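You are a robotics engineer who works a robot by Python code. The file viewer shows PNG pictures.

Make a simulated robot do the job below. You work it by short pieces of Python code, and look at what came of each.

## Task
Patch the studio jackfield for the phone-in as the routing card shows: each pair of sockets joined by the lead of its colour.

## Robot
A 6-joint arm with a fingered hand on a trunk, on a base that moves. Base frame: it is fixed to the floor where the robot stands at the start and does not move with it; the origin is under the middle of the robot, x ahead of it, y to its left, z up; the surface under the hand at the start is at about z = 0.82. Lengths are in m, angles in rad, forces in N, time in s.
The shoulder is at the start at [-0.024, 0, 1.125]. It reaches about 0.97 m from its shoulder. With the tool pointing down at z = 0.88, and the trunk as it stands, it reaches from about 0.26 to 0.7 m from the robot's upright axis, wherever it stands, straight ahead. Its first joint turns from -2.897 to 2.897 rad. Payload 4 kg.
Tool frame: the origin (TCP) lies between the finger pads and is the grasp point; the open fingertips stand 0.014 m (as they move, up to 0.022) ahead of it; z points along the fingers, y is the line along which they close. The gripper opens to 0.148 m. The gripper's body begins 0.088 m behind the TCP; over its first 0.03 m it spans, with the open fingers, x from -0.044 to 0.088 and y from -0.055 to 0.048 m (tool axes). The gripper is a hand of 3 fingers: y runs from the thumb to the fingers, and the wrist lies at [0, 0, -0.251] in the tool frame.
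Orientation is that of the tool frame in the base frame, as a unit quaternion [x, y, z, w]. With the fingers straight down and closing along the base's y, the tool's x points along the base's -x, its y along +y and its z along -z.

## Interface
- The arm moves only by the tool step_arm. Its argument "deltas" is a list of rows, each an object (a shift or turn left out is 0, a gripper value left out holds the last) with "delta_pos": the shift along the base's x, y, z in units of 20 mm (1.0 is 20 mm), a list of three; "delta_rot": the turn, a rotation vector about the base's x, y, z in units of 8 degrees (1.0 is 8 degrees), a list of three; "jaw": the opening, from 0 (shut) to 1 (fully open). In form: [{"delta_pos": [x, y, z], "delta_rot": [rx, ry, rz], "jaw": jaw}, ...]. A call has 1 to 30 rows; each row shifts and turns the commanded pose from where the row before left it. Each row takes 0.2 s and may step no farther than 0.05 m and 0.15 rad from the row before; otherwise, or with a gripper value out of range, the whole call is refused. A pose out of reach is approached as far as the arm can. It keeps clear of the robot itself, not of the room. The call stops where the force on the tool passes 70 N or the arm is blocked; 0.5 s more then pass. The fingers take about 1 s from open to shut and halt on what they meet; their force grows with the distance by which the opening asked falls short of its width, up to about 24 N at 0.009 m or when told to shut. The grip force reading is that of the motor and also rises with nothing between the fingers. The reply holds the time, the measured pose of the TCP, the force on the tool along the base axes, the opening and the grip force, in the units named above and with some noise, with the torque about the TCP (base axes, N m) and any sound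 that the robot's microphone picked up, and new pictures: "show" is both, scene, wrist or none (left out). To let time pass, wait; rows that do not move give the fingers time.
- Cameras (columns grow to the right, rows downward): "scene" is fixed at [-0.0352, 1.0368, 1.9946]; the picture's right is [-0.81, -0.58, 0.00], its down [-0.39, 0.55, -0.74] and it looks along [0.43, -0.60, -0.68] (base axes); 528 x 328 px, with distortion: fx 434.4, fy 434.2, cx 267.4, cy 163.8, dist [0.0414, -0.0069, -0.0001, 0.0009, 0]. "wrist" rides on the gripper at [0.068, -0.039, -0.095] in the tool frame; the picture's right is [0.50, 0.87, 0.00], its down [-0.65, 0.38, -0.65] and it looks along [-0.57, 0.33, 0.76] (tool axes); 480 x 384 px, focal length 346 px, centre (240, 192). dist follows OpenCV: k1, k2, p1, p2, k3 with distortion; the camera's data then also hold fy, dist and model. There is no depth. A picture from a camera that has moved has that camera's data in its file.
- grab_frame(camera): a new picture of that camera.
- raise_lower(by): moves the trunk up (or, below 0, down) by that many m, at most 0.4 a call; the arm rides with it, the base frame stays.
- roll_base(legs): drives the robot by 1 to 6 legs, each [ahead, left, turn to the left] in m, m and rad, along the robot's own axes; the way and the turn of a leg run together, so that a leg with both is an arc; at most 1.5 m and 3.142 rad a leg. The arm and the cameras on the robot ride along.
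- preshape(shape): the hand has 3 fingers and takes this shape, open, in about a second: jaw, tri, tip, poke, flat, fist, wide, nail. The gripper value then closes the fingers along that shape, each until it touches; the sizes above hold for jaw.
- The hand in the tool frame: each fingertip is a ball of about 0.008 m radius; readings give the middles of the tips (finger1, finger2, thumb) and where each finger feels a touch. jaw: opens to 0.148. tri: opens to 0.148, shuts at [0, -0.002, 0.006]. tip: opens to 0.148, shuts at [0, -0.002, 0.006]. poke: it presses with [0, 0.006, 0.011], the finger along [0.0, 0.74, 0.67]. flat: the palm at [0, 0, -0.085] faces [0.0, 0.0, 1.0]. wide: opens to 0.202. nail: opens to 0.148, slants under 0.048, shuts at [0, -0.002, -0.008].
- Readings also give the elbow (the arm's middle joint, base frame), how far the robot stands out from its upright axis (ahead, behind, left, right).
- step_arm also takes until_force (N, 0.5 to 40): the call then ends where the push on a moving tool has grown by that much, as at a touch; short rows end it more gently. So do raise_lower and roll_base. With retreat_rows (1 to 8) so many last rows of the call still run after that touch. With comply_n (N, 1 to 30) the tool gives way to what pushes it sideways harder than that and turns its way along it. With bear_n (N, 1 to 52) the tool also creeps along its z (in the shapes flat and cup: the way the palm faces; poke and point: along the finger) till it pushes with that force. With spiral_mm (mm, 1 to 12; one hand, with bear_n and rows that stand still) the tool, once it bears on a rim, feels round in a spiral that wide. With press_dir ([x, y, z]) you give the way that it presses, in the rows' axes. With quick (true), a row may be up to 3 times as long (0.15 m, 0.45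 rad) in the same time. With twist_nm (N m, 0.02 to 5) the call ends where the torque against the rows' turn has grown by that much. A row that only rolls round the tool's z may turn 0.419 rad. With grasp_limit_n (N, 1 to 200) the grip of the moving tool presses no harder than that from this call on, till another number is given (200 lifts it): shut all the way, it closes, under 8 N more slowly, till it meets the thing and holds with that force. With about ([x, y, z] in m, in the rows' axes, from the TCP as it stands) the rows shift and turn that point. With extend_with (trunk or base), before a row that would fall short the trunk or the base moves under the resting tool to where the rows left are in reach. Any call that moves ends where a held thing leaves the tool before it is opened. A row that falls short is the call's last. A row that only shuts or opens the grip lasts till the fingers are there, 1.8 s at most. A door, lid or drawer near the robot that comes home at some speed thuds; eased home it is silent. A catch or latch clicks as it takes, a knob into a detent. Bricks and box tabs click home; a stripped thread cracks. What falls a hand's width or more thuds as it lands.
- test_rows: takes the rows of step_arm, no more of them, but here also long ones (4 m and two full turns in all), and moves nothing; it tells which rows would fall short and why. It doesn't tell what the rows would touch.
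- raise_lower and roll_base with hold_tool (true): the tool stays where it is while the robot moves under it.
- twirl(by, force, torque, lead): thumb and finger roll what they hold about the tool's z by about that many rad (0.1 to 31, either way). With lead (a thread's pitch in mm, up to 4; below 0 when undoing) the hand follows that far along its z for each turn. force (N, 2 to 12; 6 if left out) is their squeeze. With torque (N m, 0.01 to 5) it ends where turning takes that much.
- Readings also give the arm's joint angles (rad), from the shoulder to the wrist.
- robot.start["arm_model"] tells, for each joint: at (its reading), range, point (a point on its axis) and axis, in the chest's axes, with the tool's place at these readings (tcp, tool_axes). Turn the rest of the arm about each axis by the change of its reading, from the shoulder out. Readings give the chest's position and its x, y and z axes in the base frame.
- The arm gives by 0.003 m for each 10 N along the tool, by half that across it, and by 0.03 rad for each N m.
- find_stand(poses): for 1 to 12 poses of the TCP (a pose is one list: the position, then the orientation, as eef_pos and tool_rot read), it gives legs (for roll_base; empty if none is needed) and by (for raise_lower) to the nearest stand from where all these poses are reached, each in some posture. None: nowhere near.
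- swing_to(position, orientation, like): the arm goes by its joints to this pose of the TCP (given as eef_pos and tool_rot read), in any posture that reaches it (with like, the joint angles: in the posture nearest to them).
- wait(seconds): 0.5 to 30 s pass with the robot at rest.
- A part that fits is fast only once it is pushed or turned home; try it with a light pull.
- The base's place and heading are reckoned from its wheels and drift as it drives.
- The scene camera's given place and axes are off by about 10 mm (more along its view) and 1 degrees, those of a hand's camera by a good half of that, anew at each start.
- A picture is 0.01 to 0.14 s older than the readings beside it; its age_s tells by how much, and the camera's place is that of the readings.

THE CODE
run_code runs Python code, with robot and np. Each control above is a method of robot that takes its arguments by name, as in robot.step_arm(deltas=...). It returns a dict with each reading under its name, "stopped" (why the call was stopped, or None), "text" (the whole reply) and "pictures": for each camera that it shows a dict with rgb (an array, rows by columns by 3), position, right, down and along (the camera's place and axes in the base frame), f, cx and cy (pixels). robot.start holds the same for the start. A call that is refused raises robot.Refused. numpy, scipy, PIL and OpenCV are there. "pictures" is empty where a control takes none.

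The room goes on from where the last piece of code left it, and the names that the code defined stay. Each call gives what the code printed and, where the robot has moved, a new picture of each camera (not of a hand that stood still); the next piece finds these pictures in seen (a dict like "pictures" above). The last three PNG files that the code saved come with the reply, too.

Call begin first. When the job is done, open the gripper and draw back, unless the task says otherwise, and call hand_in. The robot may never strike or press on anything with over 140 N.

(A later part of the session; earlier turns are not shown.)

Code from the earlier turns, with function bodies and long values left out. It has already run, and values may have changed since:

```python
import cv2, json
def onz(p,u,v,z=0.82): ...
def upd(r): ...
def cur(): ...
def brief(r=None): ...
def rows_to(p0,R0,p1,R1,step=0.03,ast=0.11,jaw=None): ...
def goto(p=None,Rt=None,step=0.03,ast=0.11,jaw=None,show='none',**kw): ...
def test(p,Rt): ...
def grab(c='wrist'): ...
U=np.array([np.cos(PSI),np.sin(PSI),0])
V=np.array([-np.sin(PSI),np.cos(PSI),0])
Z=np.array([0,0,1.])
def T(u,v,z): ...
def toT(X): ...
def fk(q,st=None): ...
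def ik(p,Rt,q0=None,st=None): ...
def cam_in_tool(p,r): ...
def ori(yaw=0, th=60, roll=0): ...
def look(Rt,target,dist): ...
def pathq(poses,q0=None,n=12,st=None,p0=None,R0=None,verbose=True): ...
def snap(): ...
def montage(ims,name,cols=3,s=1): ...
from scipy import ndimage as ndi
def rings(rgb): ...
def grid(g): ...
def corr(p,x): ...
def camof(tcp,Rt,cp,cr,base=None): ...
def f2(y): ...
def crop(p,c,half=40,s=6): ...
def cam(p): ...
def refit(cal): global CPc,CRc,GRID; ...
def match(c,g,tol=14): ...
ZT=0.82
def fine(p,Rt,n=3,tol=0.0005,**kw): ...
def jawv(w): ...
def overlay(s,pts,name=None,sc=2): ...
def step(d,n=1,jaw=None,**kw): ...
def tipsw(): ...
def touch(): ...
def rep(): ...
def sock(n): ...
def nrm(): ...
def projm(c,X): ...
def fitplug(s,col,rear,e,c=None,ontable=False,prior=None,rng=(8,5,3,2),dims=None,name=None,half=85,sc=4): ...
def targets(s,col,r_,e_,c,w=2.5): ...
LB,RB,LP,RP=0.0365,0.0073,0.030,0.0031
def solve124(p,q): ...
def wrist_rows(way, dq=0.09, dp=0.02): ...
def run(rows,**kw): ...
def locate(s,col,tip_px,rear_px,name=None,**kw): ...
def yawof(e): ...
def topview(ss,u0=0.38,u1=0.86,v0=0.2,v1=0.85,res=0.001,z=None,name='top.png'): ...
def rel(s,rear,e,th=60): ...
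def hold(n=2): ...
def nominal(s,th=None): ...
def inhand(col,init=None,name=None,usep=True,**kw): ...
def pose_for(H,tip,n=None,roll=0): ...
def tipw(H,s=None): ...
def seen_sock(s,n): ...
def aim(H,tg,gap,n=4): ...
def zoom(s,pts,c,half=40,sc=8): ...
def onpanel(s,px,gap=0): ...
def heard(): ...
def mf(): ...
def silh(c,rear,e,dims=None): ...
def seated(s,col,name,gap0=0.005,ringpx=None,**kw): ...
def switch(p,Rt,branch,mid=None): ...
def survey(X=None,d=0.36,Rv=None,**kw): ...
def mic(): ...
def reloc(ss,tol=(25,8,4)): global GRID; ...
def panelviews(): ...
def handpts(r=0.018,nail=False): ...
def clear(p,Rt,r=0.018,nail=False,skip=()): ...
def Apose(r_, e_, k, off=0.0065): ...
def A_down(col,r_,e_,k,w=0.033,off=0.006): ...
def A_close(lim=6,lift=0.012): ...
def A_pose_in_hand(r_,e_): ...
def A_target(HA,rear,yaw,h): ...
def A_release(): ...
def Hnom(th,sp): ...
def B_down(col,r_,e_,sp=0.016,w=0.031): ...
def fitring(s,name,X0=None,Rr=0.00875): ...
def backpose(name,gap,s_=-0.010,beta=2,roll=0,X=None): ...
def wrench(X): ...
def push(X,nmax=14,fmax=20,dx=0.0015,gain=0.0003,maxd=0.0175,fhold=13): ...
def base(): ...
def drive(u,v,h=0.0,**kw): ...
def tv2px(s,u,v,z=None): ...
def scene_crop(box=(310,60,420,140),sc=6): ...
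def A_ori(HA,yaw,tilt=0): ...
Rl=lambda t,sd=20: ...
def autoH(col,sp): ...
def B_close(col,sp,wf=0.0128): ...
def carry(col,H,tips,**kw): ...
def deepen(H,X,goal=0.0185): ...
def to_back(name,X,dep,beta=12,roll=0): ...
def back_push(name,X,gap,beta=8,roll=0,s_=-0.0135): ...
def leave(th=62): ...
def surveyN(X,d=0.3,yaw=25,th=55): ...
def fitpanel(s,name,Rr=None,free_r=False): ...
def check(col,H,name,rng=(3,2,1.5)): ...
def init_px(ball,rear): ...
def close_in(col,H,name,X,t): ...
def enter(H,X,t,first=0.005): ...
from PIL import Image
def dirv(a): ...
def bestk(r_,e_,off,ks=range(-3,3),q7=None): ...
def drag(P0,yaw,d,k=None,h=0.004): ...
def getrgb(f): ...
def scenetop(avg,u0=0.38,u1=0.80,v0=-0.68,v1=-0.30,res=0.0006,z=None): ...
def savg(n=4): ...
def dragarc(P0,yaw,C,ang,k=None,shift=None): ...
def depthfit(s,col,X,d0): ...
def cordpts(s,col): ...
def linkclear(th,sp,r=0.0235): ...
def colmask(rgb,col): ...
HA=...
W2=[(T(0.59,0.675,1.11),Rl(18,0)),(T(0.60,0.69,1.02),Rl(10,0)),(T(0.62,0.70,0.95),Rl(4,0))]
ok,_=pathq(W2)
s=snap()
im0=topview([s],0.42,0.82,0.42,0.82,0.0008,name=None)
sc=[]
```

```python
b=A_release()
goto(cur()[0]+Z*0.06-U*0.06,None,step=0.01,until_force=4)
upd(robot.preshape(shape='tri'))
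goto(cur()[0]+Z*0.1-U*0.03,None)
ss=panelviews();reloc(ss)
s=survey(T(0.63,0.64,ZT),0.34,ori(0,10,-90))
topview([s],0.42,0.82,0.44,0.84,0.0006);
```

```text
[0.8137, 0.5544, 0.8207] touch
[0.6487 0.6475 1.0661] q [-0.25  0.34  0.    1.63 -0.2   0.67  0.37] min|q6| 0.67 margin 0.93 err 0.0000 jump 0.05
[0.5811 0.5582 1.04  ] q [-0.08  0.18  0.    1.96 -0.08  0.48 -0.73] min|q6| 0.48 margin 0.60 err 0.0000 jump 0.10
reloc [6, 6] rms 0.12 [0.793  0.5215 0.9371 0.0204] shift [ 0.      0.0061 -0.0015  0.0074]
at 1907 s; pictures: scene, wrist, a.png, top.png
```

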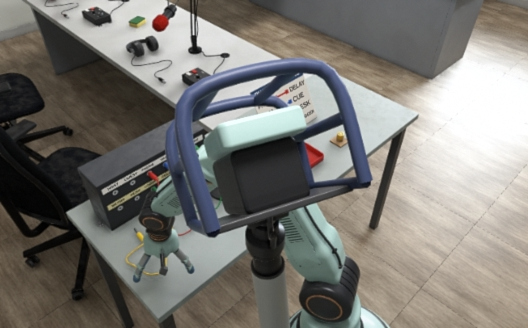

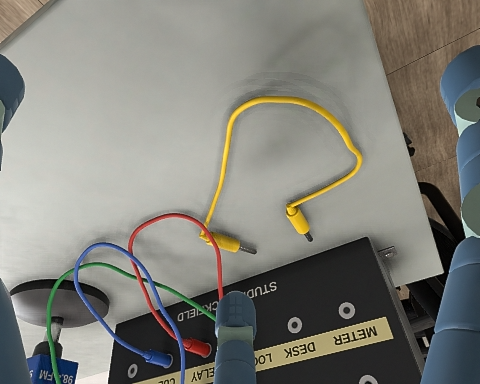

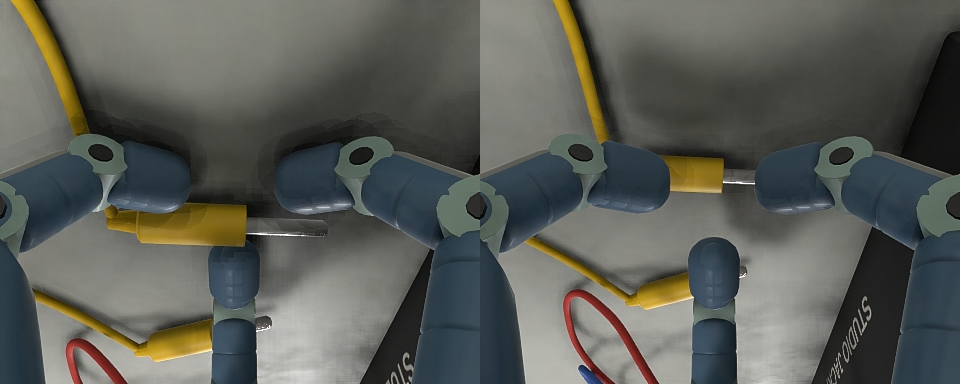

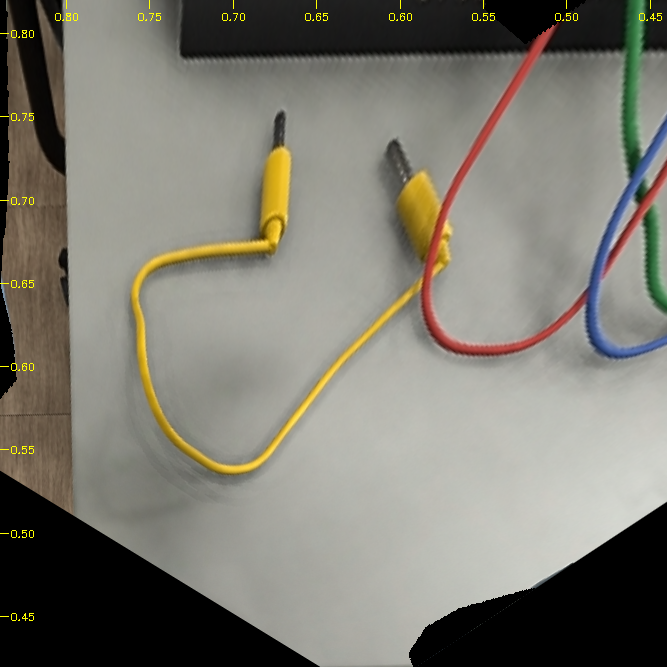

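```python
dragarc(T(0.592,0.6435,ZT),-38,T(0.592,0.6435,ZT),20,shift=-0.05*U+0.006*V)
s=survey(T(0.63,0.64,ZT),0.34,ori(0,10,-90))
topview([s],0.42,0.82,0.44,0.84,0.0006);
```

```text
stopped in row 13: the force on the tool changed by as much as was asked; the commanded pose now lies on the row's line, as far along as the tool got
w 0.0 gf 5.1 F [0.37, -0.07, 1.4] z 0.8375 tips [[0.0054, 0.0046, 0.0065], [-0.0053, 0.0039, 0.0068], [0.0001, -0.0078, 0.0069]] [] [0.831  0.8307 0.8306] None
w 0.0 gf 5.2 F [1.6, 0.8, 3.1] z 0.8373 tips [[0.0052, 0.0047, 0.0055], [-0.0053, 0.0039, 0.0068], [0.0001, -0.0078, 0.0069]] [] [0.8318 0.8305 0.8304] None
at 1935 s; pictures: scene, wrist, a.png, top.png
```

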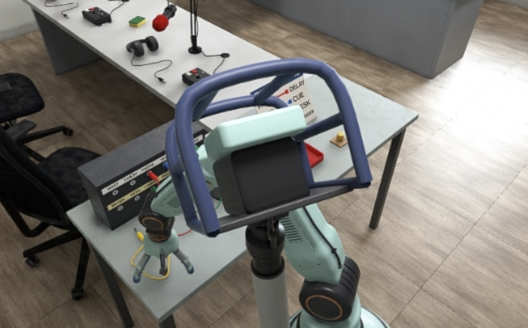

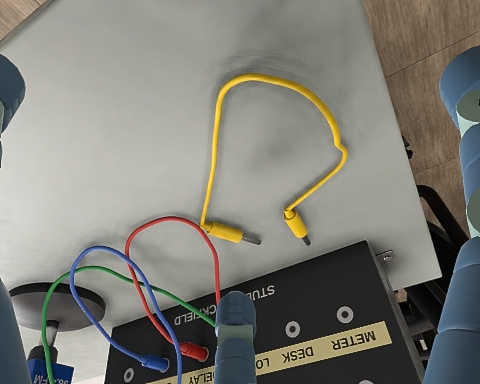

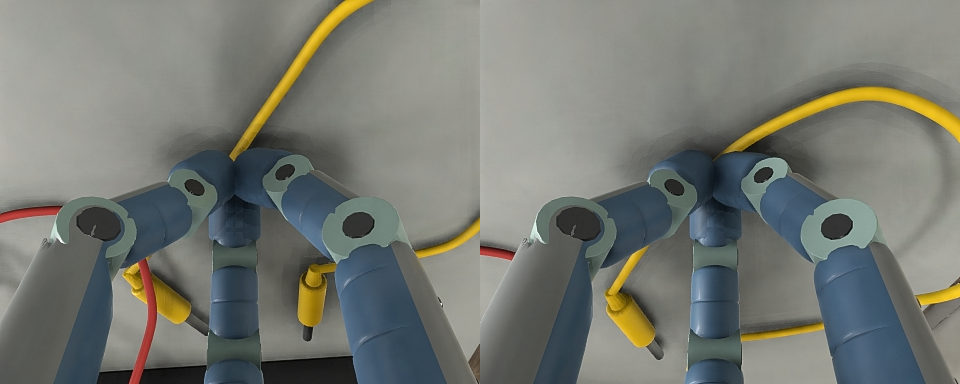

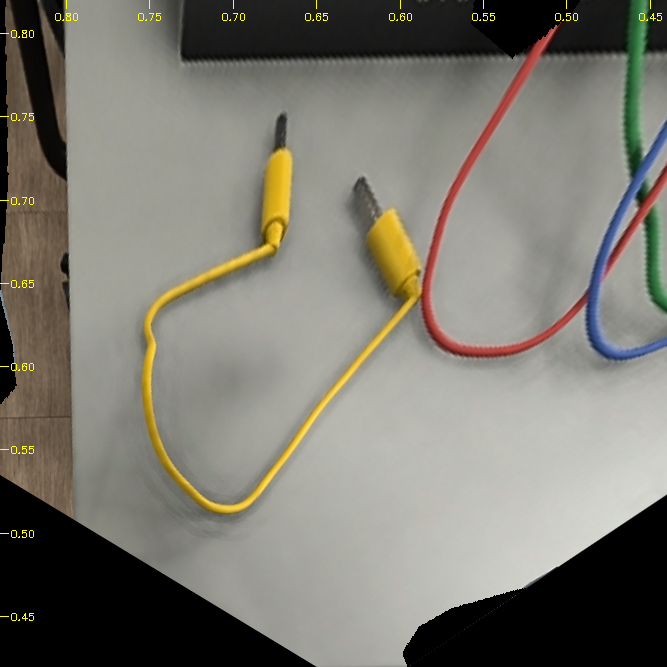

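```python
dragarc(T(0.602,0.6255,ZT),-42,T(0.602,0.6255,ZT),20,shift=-0.028*U+0.016*V)
s=survey(T(0.63,0.64,ZT),0.34,ori(0,10,-90))
topview([s],0.42,0.82,0.44,0.84,0.0006);
```

```text
stopped in row 12: the force on the tool changed by as much as was asked; the commanded pose now lies on the row's line, as far along as the tool got
w 0.0 gf 5.4 F [0.11, 0.26, 1.44] z 0.8374 tips [[0.0048, 0.0026, 0.0071], [-0.0049, 0.0029, 0.0075], [0.0002, -0.0097, 0.0076]] [] [0.8303 0.8299 0.8298] None
w 0.0 gf 5.3 F [1.0, -1.0, 1.3] z 0.8389 tips [[0.0048, 0.0026, 0.0071], [-0.0049, 0.0022, 0.0069], [0.0002, -0.0097, 0.0076]] [] [0.8318 0.832  0.8313] None
at 1965 s; pictures: scene, wrist, a.png, top.png
```

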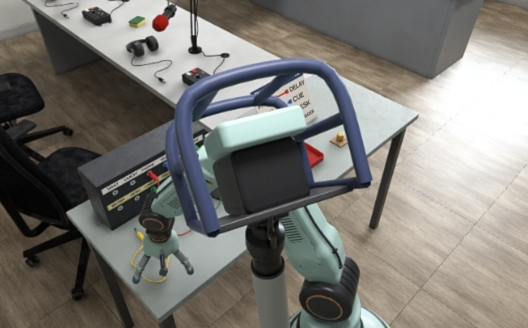

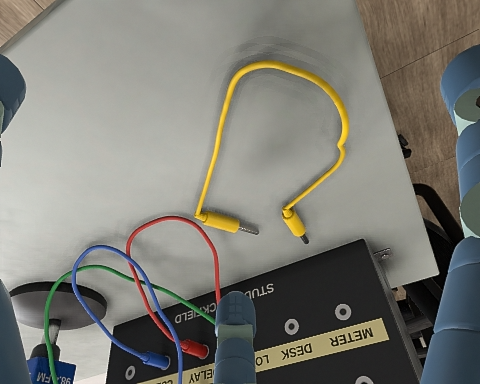

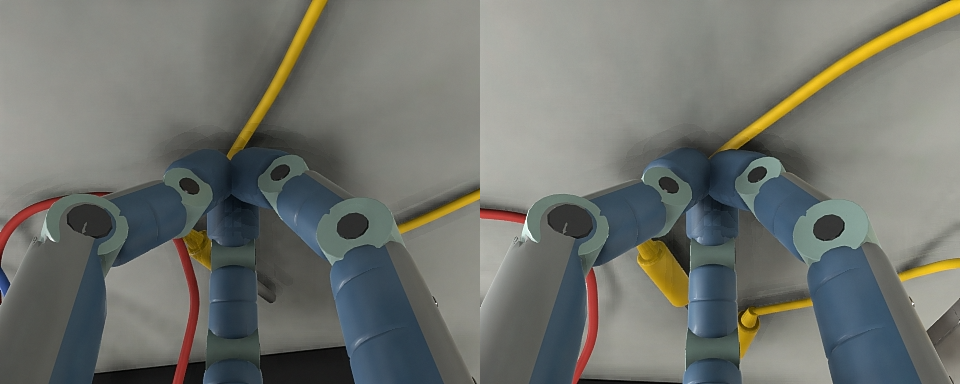

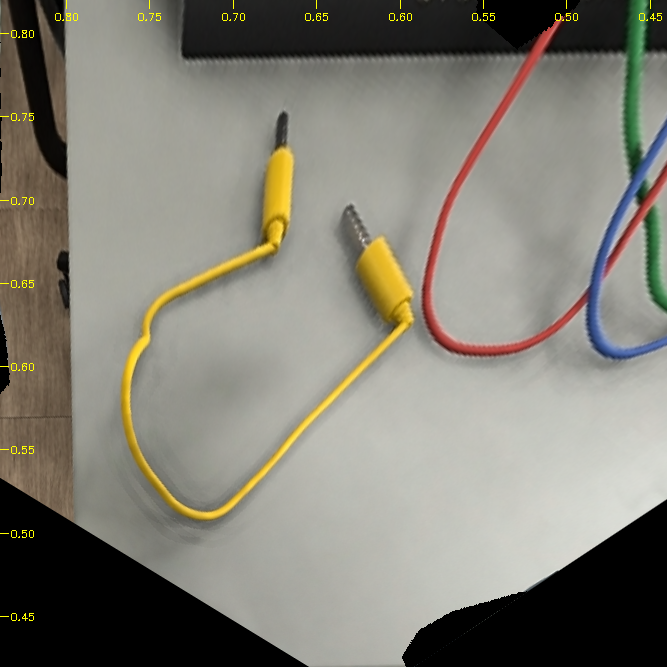

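```python
r1,e1,info=locate(s,'y',(258,232),(207,218),name='a.png')
r2,e2,info2=locate(s,'y',(307,243),(290,215))
def linkclear(r1,e1,pts,th,sp,r=0.0235):
    Rg=ori(yawof(e1),th);Hp=handpts(r,False);Xh=Rg.apply(Hp[:,:3]);low=(Xh[:,2]-Hp[:,3]).min()
    p=r1+e1*sp;p[2]=ZT-low;Xh=Xh+p
    d=np.linalg.norm(Xh[:,None]-pts[None],axis=2)-Hp[:,3:4]-0.002
    return round(float(d.min()*1000),1)
def cordpts(s,col,r1,e1,z=0.002):
    c=cam(s);m=colmask(s['rgb'],col);m=ndi.binary_erosion(m,iterations=1);yy,xx=np.nonzero(m)
    P=np.array([onz(c,x,y,ZT+z) for x,y in zip(xx,yy)])
    a=(P-r1)@e1;lat=np.linalg.norm((P-r1-a[:,None]*e1)[:,:2],axis=1)
    return P[~((a>-0.013)&(a<0.06)&(lat<0.016))&(np.linalg.norm(P-r1,axis=1)<0.15)]
YP=cordpts(s,'y',r1,e1);RPt=cordpts(s,'r',r1+e1*0.1,e1,0.002)
for th in (56,52):
    for sp in (0.012,0.016,0.020):print(th,sp,linkclear(r1,e1,YP,th,sp),linkclear(r1,e1,YP,th,sp,0.015),'red',linkclear(r1,e1,RPt,th,sp),linkclear(r1,e1,RPt,th,sp,0.015))
print(pathq([(r1+e1*0.016+Z*0.015,ori(yawof(e1),56))],q0=[-0.3,0.6,0,2.1,0.3,-0.8,0.9],p0=T(0.64,0.62,1.02),R0=ori(0,64)))
```

```text
rear [0.63   0.6043 0.8273] yaw 27.3 len 0.0634 61 0.68
rear [0.6765 0.6767 0.8273] yaw -3.8 len 0.0649 57 0.27
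56 0.012 -2.5 -3.4 red -3.8 -3.7
56 0.016 -2.5 -3.9 red -3.8 -3.7
56 0.02 -0.8 -3.0 red -3.8 -3.7
52 0.012 -2.3 -3.4 red -3.6 -2.8
52 0.016 -2.7 -3.6 red -3.2 -2.8
52 0.02 -1.4 -3.0 red -3.2 -2.7
[0.6443 0.6116 0.8423] q [ 0.02  0.8   0.    2.07 -0.56 -0.85  1.14] min|q6| 0.77 margin 0.31 err 0.0000 jump 0.20
(np.True_, array([ 0.0227,  0.7963,  0.    ,  2.0656, -0.5572, -0.8518,  1.1441]))
at 1965 s; pictures: a.png
```

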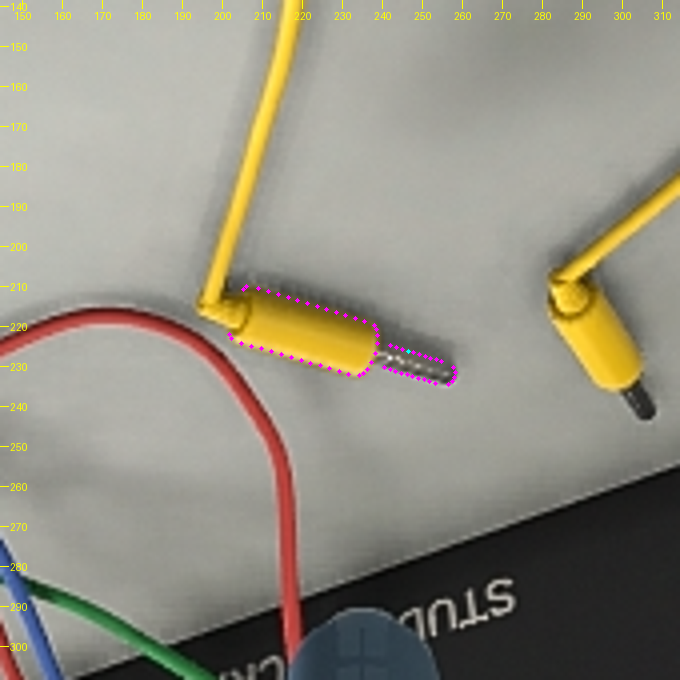

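```python
dragarc(T(0.535,0.7475,ZT),36,T(0.535,0.7475,ZT),50,shift=-0.075*U-0.07*V)
s=survey(T(0.61,0.65,ZT),0.34,ori(0,10,-90))
topview([s],0.40,0.82,0.44,0.84,0.0006);
```

```text
stopped in row 13: the force on the tool changed by as much as was asked; the commanded pose now lies on the row's line, as far along as the tool got
w 0.0 gf 4.3 F [-0.14, -0.27, 1.63] z 0.8361 tips [[0.0053, 0.0025, 0.007], [-0.0059, 0.0029, 0.0069], [0.0003, -0.0079, 0.0057]] [] [0.8291 0.8292 0.8304] None
w 0.0 gf 4.5 F [1.1, 0.3, 3.8] z 0.8362 tips [[0.0053, 0.0025, 0.007], [-0.0059, 0.0029, 0.0069], [0.0003, -0.0079, 0.0057]] [] [0.8292 0.8293 0.8305] None
at 1993 s; pictures: scene, wrist, a.png, top.png
```

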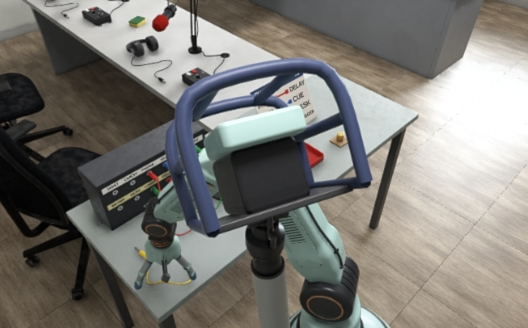

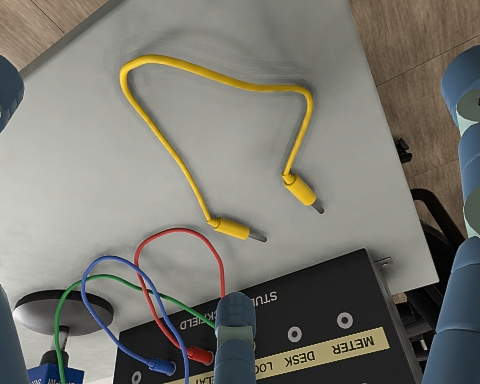

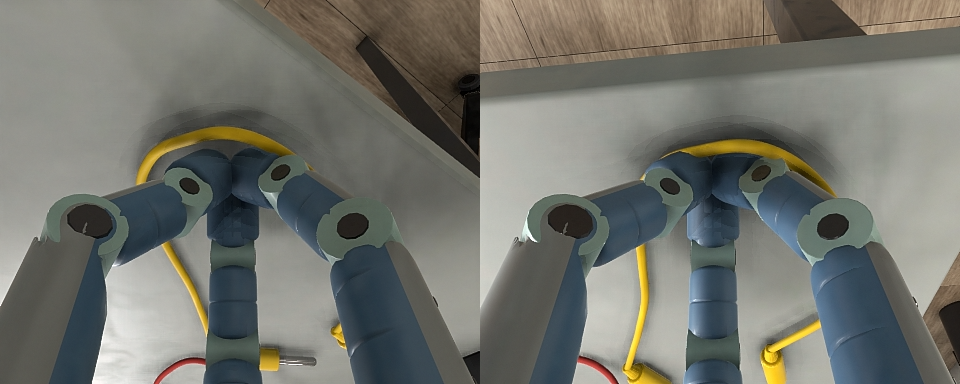

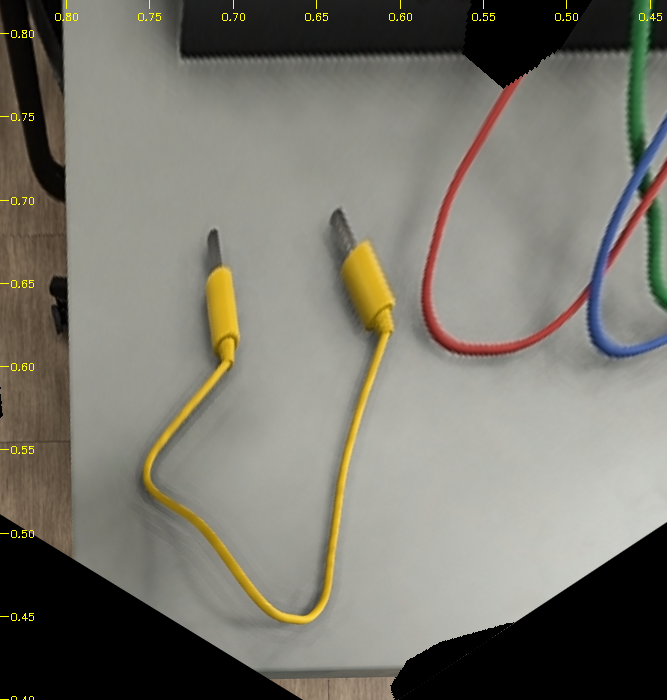

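```python
r1,e1,info=locate(s,'y',(266,239),(218,224),name='a.png')
YP=cordpts(s,'y',r1,e1);RPt=cordpts(s,'r',r1+e1*0.1,e1,0.002)
for th in (56,52):
    for sp in (0.012,0.016,0.020):print(th,sp,linkclear(r1,e1,YP,th,sp),linkclear(r1,e1,YP,th,sp,0.015),'red',linkclear(r1,e1,RPt,th,sp),linkclear(r1,e1,RPt,th,sp,0.015))
# true place of the red cord from two views
def colpts(s_,col):
    m=ndi.binary_erosion(colmask(s_['rgb'],col),iterations=1);yy,xx=np.nonzero(m);return np.c_[xx,yy].astype(float)
from scipy.spatial import cKDTree
c0=cam(s);c1=cam(ss[0]);tr=cKDTree(colpts(ss[0],'r'));P=colpts(s,'r');out=[]
for x,y in P[::25]:
    zs=np.arange(ZT+0.002,ZT+0.09,0.001);Xs=np.array([onz(c0,x,y,z) for z in zs]);d,_=tr.query(projm(c1,Xs));j=d.argmin()
    if d[j]<0.8 and toT(Xs[j])[1]>0.53 and toT(Xs[j])[0]<0.7:out.append(toT(Xs[j]))
print(np.array(out))
```

```text
rear [0.6254 0.6152 0.8273] yaw 23.9 len 0.0636 60 0.36
56 0.012 12.1 9.3 red -3.7 -2.3
56 0.016 13.9 11.2 red -3.7 -2.0
56 0.02 15.7 13.1 red -3.7 -1.5
52 0.012 13.7 10.9 red -2.7 -1.3
52 0.016 15.8 12.9 red -2.4 -0.9
52 0.02 17.7 15.0 red -2.4 -0.5
[[0.6138 0.5713 0.824 ]
 [0.6193 0.5803 0.826 ]
 [0.6109 0.5534 0.822 ]
 [0.6097 0.5505 0.824 ]
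 [0.6321 0.5906 0.831 ]
 [0.6096 0.5369 0.825 ]
 [0.6104 0.5307 0.826 ]
 [0.6557 0.5866 0.829 ]
 [0.6558 0.5915 0.836 ]
 [0.6444 0.6015 0.856 ]
 [0.6506 0.6012 0.859 ]
 [0.6219 0.6191 0.894 ]
 [0.68   0.5836 0.866 ]
 [0.6776 0.5855 0.879 ]]
at 1993 s; pictures: a.png
```

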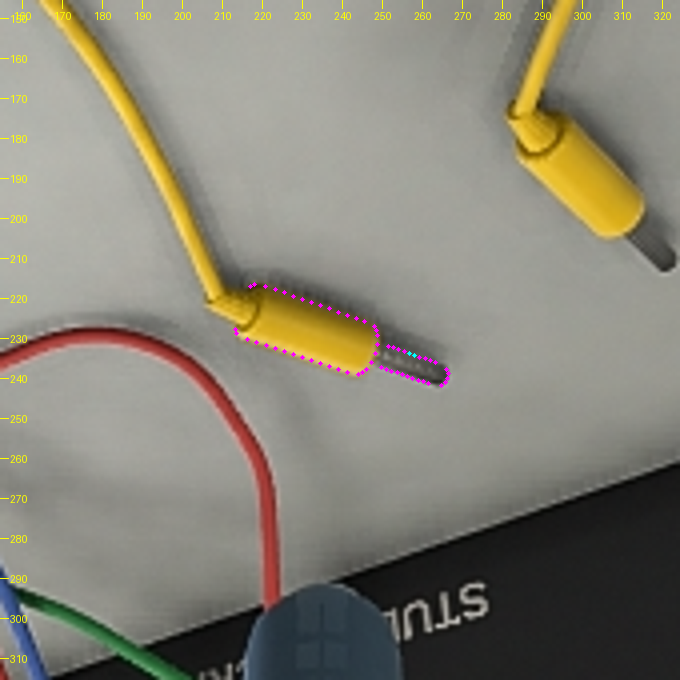

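```python
dragarc(T(0.578,0.622,ZT),-17,T(0.578,0.622,ZT),0,shift=-0.004*U+0.04*V)
s=survey(T(0.61,0.65,ZT),0.34,ori(0,10,-90))
topview([s],0.40,0.82,0.44,0.84,0.0006);
```

```text
stopped in row 9: the force on the tool changed by as much as was asked; the commanded pose now lies on the row's line, as far along as the tool got
w 0.0 gf 4.9 F [-0.04, 0.26, 2.12] z 0.8386 tips [[0.0064, 0.0024, 0.007], [-0.0061, 0.0032, 0.0063], [-0.0002, -0.008, 0.0059]] [] [0.8316 0.8323 0.8327] None
w 0.0 gf 4.8 F [-0.6, -0.4, 3.7] z 0.8362 tips [[0.0049, 0.0019, 0.0061], [-0.0058, 0.0023, 0.0071], [-0.0002, -0.0072, 0.0058]] [] [0.8301 0.8291 0.8304] None
at 2021 s; pictures: scene, wrist, a.png, top.png
```

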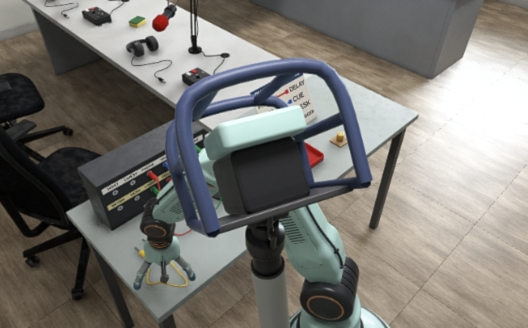

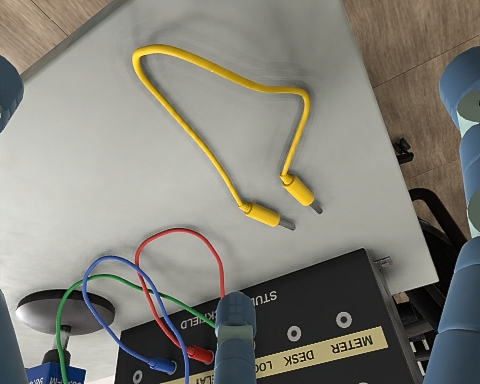

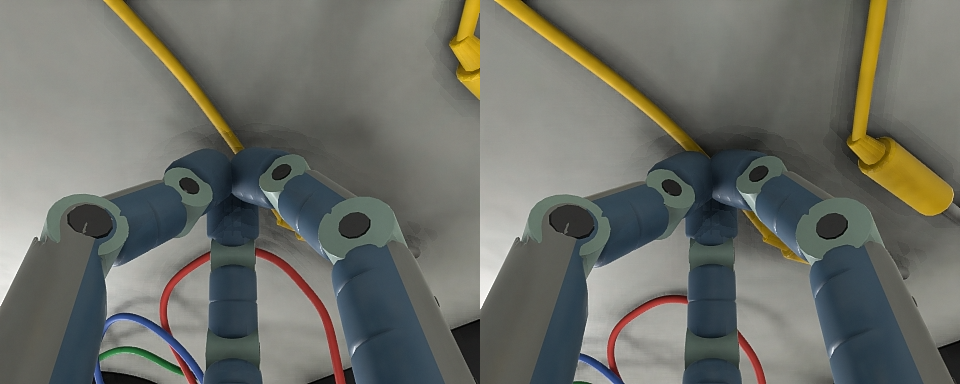

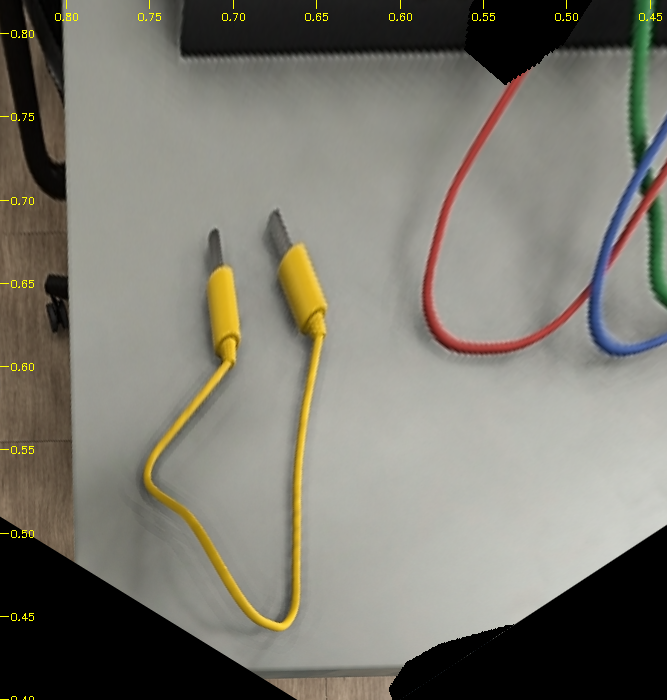

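```python
r1,e1,info=locate(s,'y',(294,227),(249,209),name='a.png')
r2,e2,info2=locate(s,'y',(322,212),(289,181))
YP=cordpts(s,'y',r1,e1);YP=YP[(YP-r2)@e2<-0.012];YP=YP[(YP-r1)@e1<-0.014]
def plugclear(r1,e1,r2,e2,th,sp,r=0.0235):
    Rg=ori(yawof(e1),th);Hp=handpts(r,False);Xh=Rg.apply(Hp[:,:3]);low=(Xh[:,2]-Hp[:,3]).min()
    p=r1+e1*sp;p[2]=ZT-low;Xh=Xh+p
    a=np.arange(-0.012,0.066,0.002);rad=np.where(a<0,0.0045,np.where(a<LB,0.0073,0.003))
    d=np.linalg.norm(Xh[:,None]-(r2+a[:,None]*e2)[None],axis=2)-Hp[:,3:4]-rad[None]
    return round(float(d.min()*1000),1)
for th in (56,52):
    for sp in (0.012,0.016,0.020):print(th,sp,linkclear(r1,e1,YP,th,sp),linkclear(r1,e1,YP,th,sp,0.015),'plug',plugclear(r1,e1,r2,e2,th,sp),'red',linkclear(r1,e1,RPt,th,sp))
```

```text
rear [0.6233 0.6544 0.8273] yaw 21.2 len 0.0633 62 0.3
rear [0.6085 0.7049 0.8273] yaw 7.3 len 0.0664 56 0.26
56 0.012 17.8 13.9 plug 3.9 red 18.5
56 0.016 19.5 15.6 plug 2.0 red 18.2
56 0.02 21.4 17.5 plug 0.8 red 17.8
52 0.012 18.3 14.2 plug 4.5 red 20.0
52 0.016 20.5 16.2 plug 2.6 red 19.8
52 0.02 22.5 18.1 plug 1.2 red 19.8
at 2021 s; pictures: a.png
```

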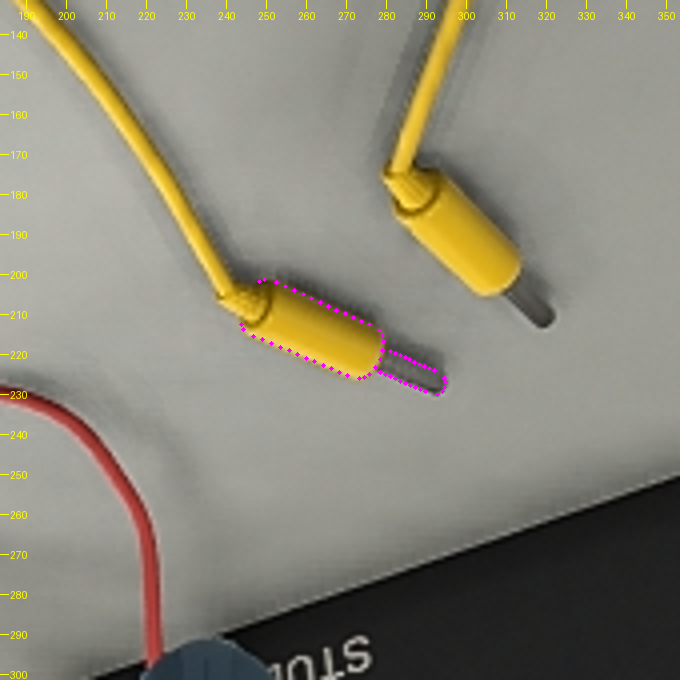

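```python
step(Z*0,1,jaw=jawv(0.04))
switch(T(0.63,0.64,1.02),ori(0,64),-1)
TH=56
r_,e_=B_down('y',r1,e1,0.0135)
print(tipsw()[:,2])
```

```text
switch to [-0.31  0.37  0.    2.27  0.43 -0.78  0.83] 15 every row is in reach
[-0.318, 0.365, 0.0, 2.274, 0.436, -0.778, 0.834]
[0.6228 0.6536 0.8273] 21.52405830141007 53 0.49
w 0.0327 gf 0.1 F [-0.9, 0.7, 0.7] z 0.8426 tips [[0.02, 0.0126, 0.0059], [-0.0198, 0.011, 0.0056], [-0.0001, -0.0228, 0.0062]] [] [0.8589 0.8298 0.8296] stopped in row 9: the force on the tool changed by as much as was asked; the commanded pose now lies on the row's line, as far along as the tool got
[0.859  0.8299 0.8297]
at 2036 s; pictures: scene, wrist, a.png
```

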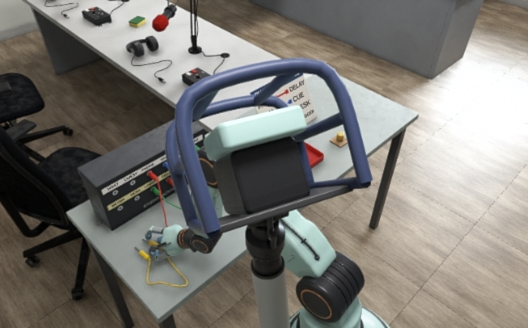

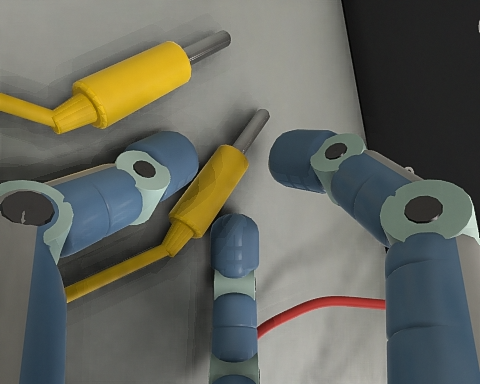

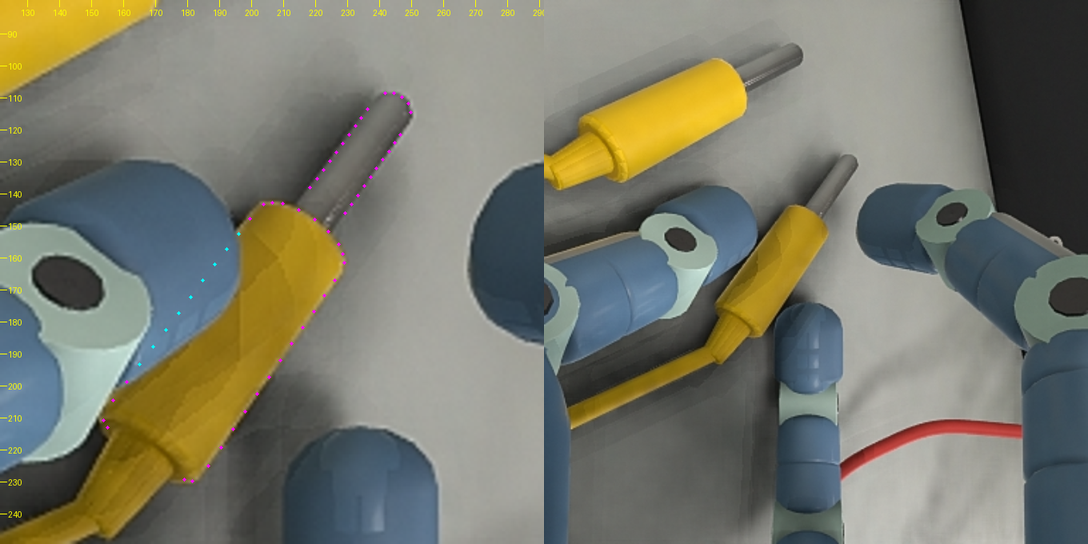

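```python
H=B_close('y',0.0135)
de=sock('DESK');print(toT(de))
for ro in (10,0,-10,-20):
    w=pose_for(H,de+nrm()*0.018,n=nrm(),roll=ro);print(ro,clear(*w,r=0.016),ik(*w)[0].round(2))
```

```text
w 0.0173 gf 4.3 F [-1.97, 2.63, 9.02] z 0.837 tips [[0.007, 0.0041, 0.0016], [-0.0124, 0.0089, 0.0045], [0.0004, -0.0142, 0.0041]] ['touch: [-, [-0.0092, 0.0037, 0.0061], [-0.0042, -0.0118, 0.0102]]'] [0.8429 0.8292 0.8291] None
w 0.0161 gf 4.4 F [0.0, 0.08, -0.16] z 0.8466 tips [[0.0085, 0.0037, 0.0031], [-0.0121, 0.0078, 0.0057], [-0.0002, -0.0161, 0.0053]] ['touch: [-, [-0.01, 0.0018, 0.0051], [-0.0031, -0.0105, 0.0055]]'] [0.8525 0.8379 0.8369] None
tips(s,lat,up) [[20.8, 0.4, 17.4], [12.5, -14.1, 1.1], [13.2, 13.1, 1.1]] pitch -2.1 yaw 0.3 tip [ 0.0534  0.0012 -0.0125] n 38 0.31 gf 4.6 w 0.017
[0.791  0.618  0.8995]
10 {'mic': 188, 'panel': 13, 'table': 66, 'LOGGER': 15, 'TAPE': 197, 'DELAY': 73, 'PHONE': 32, 'CUE': 135, 'VAN': 80} [-0.13  0.75  0.    1.8   0.03 -0.57  1.22]
0 {'mic': 192, 'panel': 13, 'table': 71, 'LOGGER': 16, 'TAPE': 208, 'DELAY': 75, 'PHONE': 44, 'CUE': 136, 'VAN': 91} [-0.18  0.75  0.    1.79  0.28 -0.56  0.87]
-10 {'mic': 198, 'panel': 13, 'table': 66, 'LOGGER': 18, 'TAPE': 209, 'DELAY': 78, 'PHONE': 50, 'CUE': 140, 'VAN': 92} [-0.22  0.77  0.    1.77  0.52 -0.6   0.54]
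-20 {'mic': 204, 'panel': 13, 'table': 61, 'LOGGER': 22, 'TAPE': 211, 'DELAY': 83, 'PHONE': 47, 'CUE': 144, 'VAN': 92} [-0.27  0.79  0.    1.75  0.71 -0.67  0.25]
at 2047 s; pictures: scene, wrist, a.png
```

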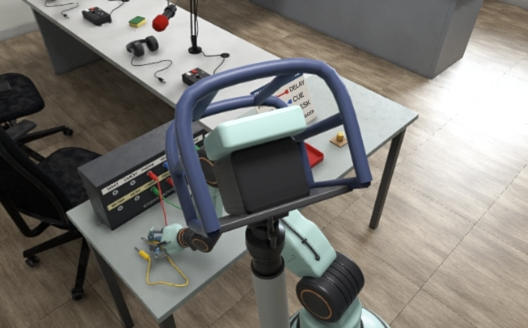

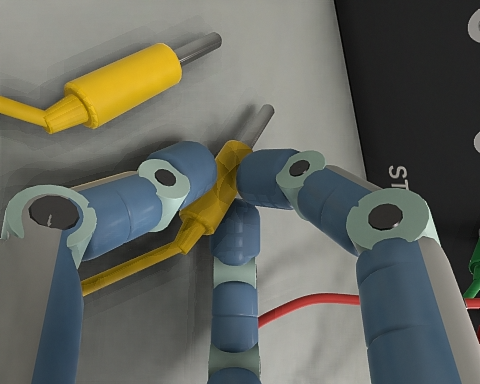

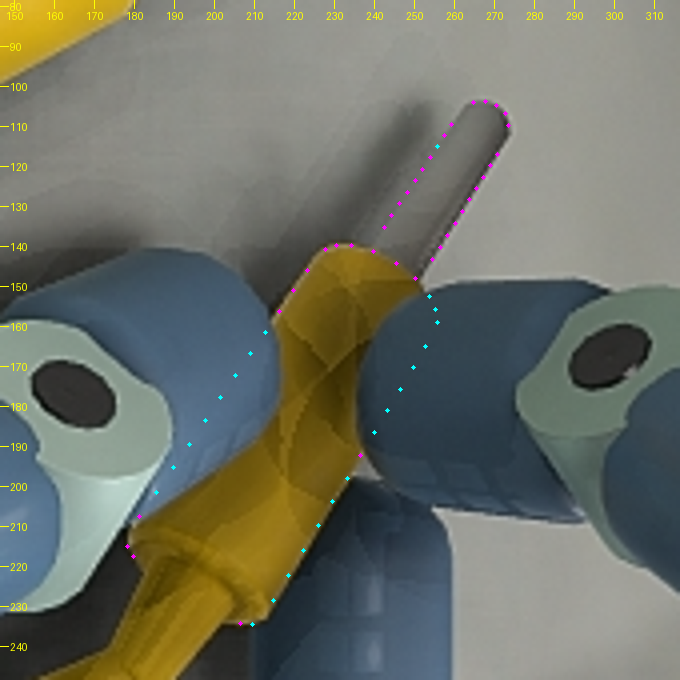

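```python
H=carry('y',H,[(T(0.70,0.665,0.885),12,0),(T(0.745,0.635,0.91),2,-5),(de-nrm()*0.010,0,-5)],until_force=4)
H,X,t,s=check('y',H,'DESK')
```

```text
{'mic': 220, 'panel': 120, 'table': 56, 'LOGGER': 107, 'TAPE': 269, 'DELAY': 152, 'PHONE': 122, 'CUE': 203, 'VAN': 171}
tips(s,lat,up) [[18.3, -0.1, 17.7], [12.3, -12.9, 2.2], [12.5, 13.6, 2.2]] pitch -1.4 yaw 0.2 tip [ 0.0539  0.0003 -0.0127] n 38 0.21 gf 5.2 w 0.0171
{'mic': 213, 'panel': 77, 'table': 80, 'LOGGER': 66, 'TAPE': 236, 'DELAY': 117, 'PHONE': 78, 'CUE': 175, 'VAN': 128}
tips(s,lat,up) [[17.8, 0.3, 17.1], [12.3, -13.0, 2.4], [12.9, 13.6, 2.4]] pitch -1.6 yaw 1.2 tip [ 0.0539  0.0011 -0.0128] n 37 0.35 gf 4.5 w 0.0167
{'mic': 195, 'panel': 42, 'table': 69, 'LOGGER': 31, 'TAPE': 216, 'DELAY': 88, 'PHONE': 55, 'CUE': 148, 'VAN': 105}
tips(s,lat,up) [[19.4, -1.8, 16.6], [12.5, -12.8, 1.5], [13.1, 12.9, 1.5]] pitch -2.1 yaw 0.9 tip [ 0.0537  0.0015 -0.0122] n 36 0.36 gf 4.3 w 0.0166
tips(s,lat,up) [[19.5, -1.9, 16.5], [12.6, -12.9, 1.4], [13.1, 12.8, 1.4]] pitch -2.1 yaw 0.9 tip [ 0.0537  0.0015 -0.0121] n 36 0.29 gf 4.7 w 0.0166
ring [-0.0005  0.0001  0.0007] 58 0.09 tip-ring [-0.0108  0.0026  0.0006] dir [ 0.0001 -0.0076 -0.0023] F [-0.1996 -0.5001 -0.34  ]
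at 2059 s; pictures: scene, wrist, a.png
```

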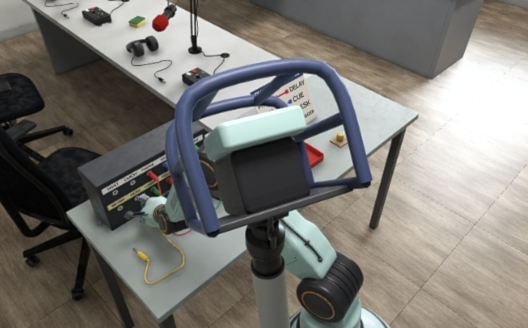

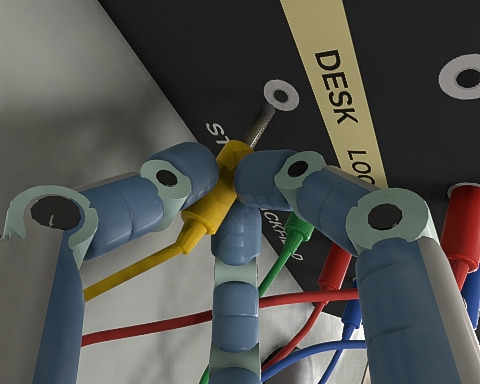

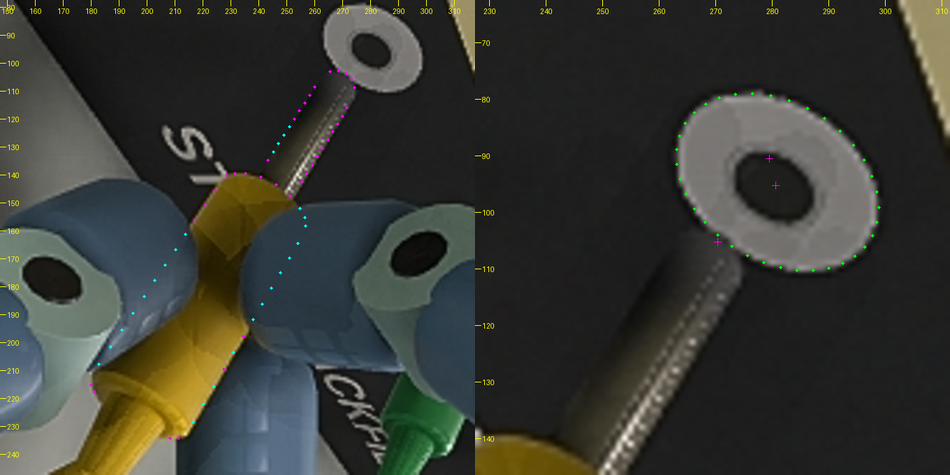

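```python
H,X,t,ok=close_in('y',H,'DESK',X,t);print(ok)
if ok:
    dep=enter(H,X,t);print(dep)
    s=snap();dep=depthfit(s,'y',X,max(dep,0.008));print(clear(*cur(),0.016))
```

```text
tips(s,lat,up) [[18.7, -3.0, 16.7], [12.5, -13.7, 2.0], [12.5, 12.9, 2.0]] pitch -2.7 yaw 1.1 tip [ 0.0543  0.0014 -0.0126] n 29 0.31 gf 4.7 w 0.0164
ring [-0.      0.0003  0.0011] 53 0.1 tip-ring [-0.0036 -0.0006 -0.0004] dir [-0.     -0.0044 -0.0129] F [ 0.429   0.0419 -0.28  ]
True
depth [ 0.003  -0.0016  0.    ] [ 0.0143  0.2762 -0.06  ] gf 4.6 
0.002992131900199023
init 0.002 depth 0.0023 33 0.53
init 0.005 depth 0.0033 33 0.74
init 0.008 depth 0.0054 25 0.87
{'mic': 194, 'panel': 29, 'table': 69, 'LOGGER': 23, 'TAPE': 211, 'DELAY': 82, 'PHONE': 51, 'CUE': 143, 'VAN': 98}
at 2064 s; pictures: scene, wrist, b.png, a.png
```

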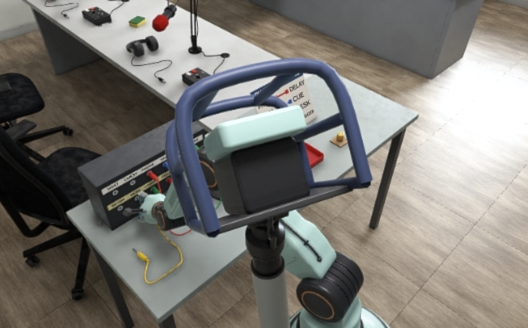

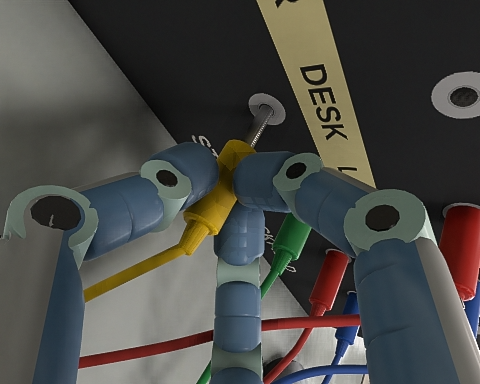

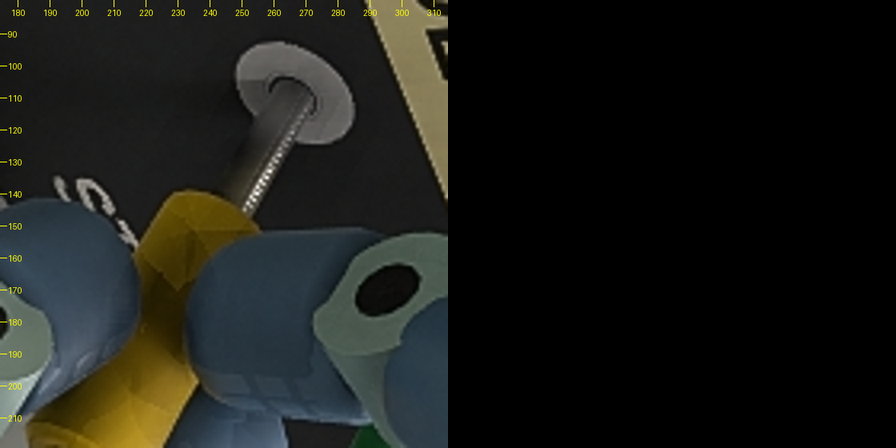

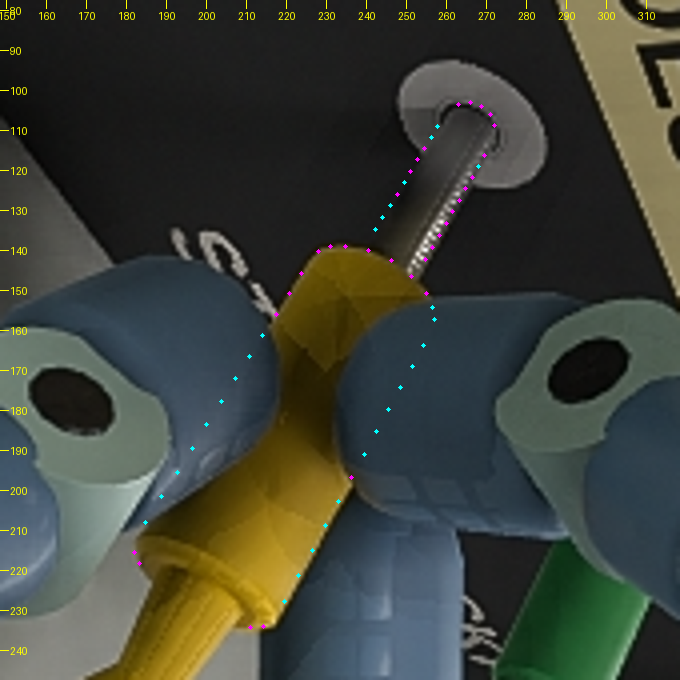

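```python
step(V*0.001,1)
dep=deepen(H,X);s=snap();dep=depthfit(s,'y',X,max(dep,0.008));rep();print(clear(*cur(),0.016))
```

```text
depth [ 0.0094  0.0001 -0.0021] [-1.7377  0.0214  0.13  ] gf 4.5 
depth [0.017  0.0007 0.0011] [-2.3517  0.4149  0.04  ] gf 1.2 
depth [ 0.0185  0.001  -0.0009] [-1.4211 -0.5336  0.08  ] gf 0.6 
init 0.0125 depth 0.0162 30 0.56
init 0.0155 depth 0.0163 30 0.56
init 0.0185 depth 0.0161 30 0.55
w 0.013 gf 0.6 F [-1.39, -0.01, 0.28] z 0.9105 tips [[0.0115, 0.007, 0.0045], [-0.0133, 0.0084, 0.0073], [-0.0008, -0.0147, 0.006]] ['touch: [-, [-0.0116, 0.0033, 0.0077], [-0.0051, -0.0091, 0.0064]]'] [0.9195 0.9019 0.8993] None
{'mic': 197, 'panel': 14, 'table': 68, 'LOGGER': 19, 'TAPE': 211, 'DELAY': 79, 'PHONE': 53, 'CUE': 141, 'VAN': 94}
at 2073 s; pictures: scene, wrist, a.png
```

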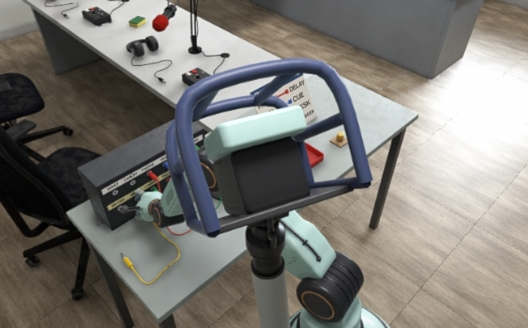

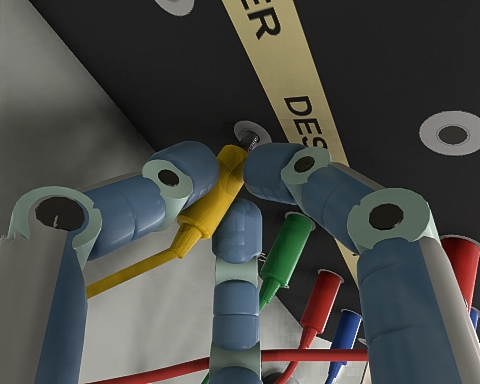

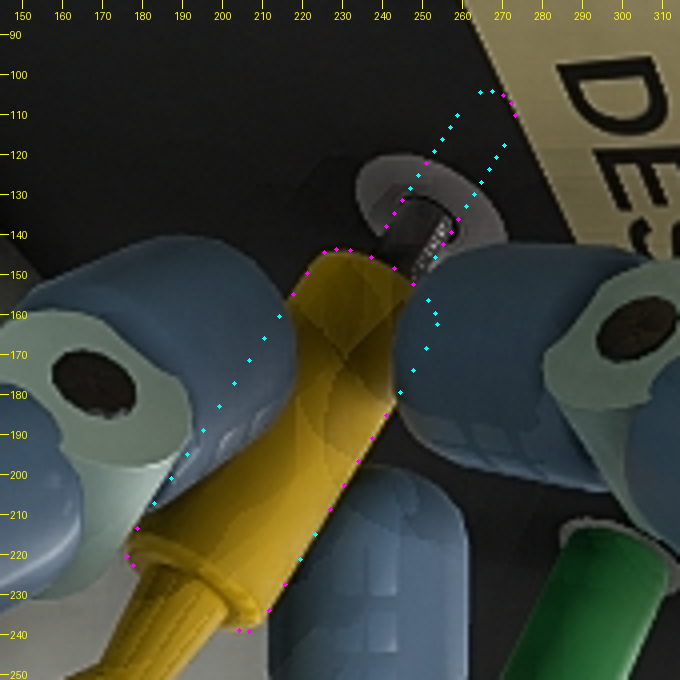

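```python
avg=savg(4);Image.fromarray(scenetop(avg,0.40,0.82,0.48,0.88,0.0007)).save('top.png')
```

```text
at 2073 s; pictures: top.png
```

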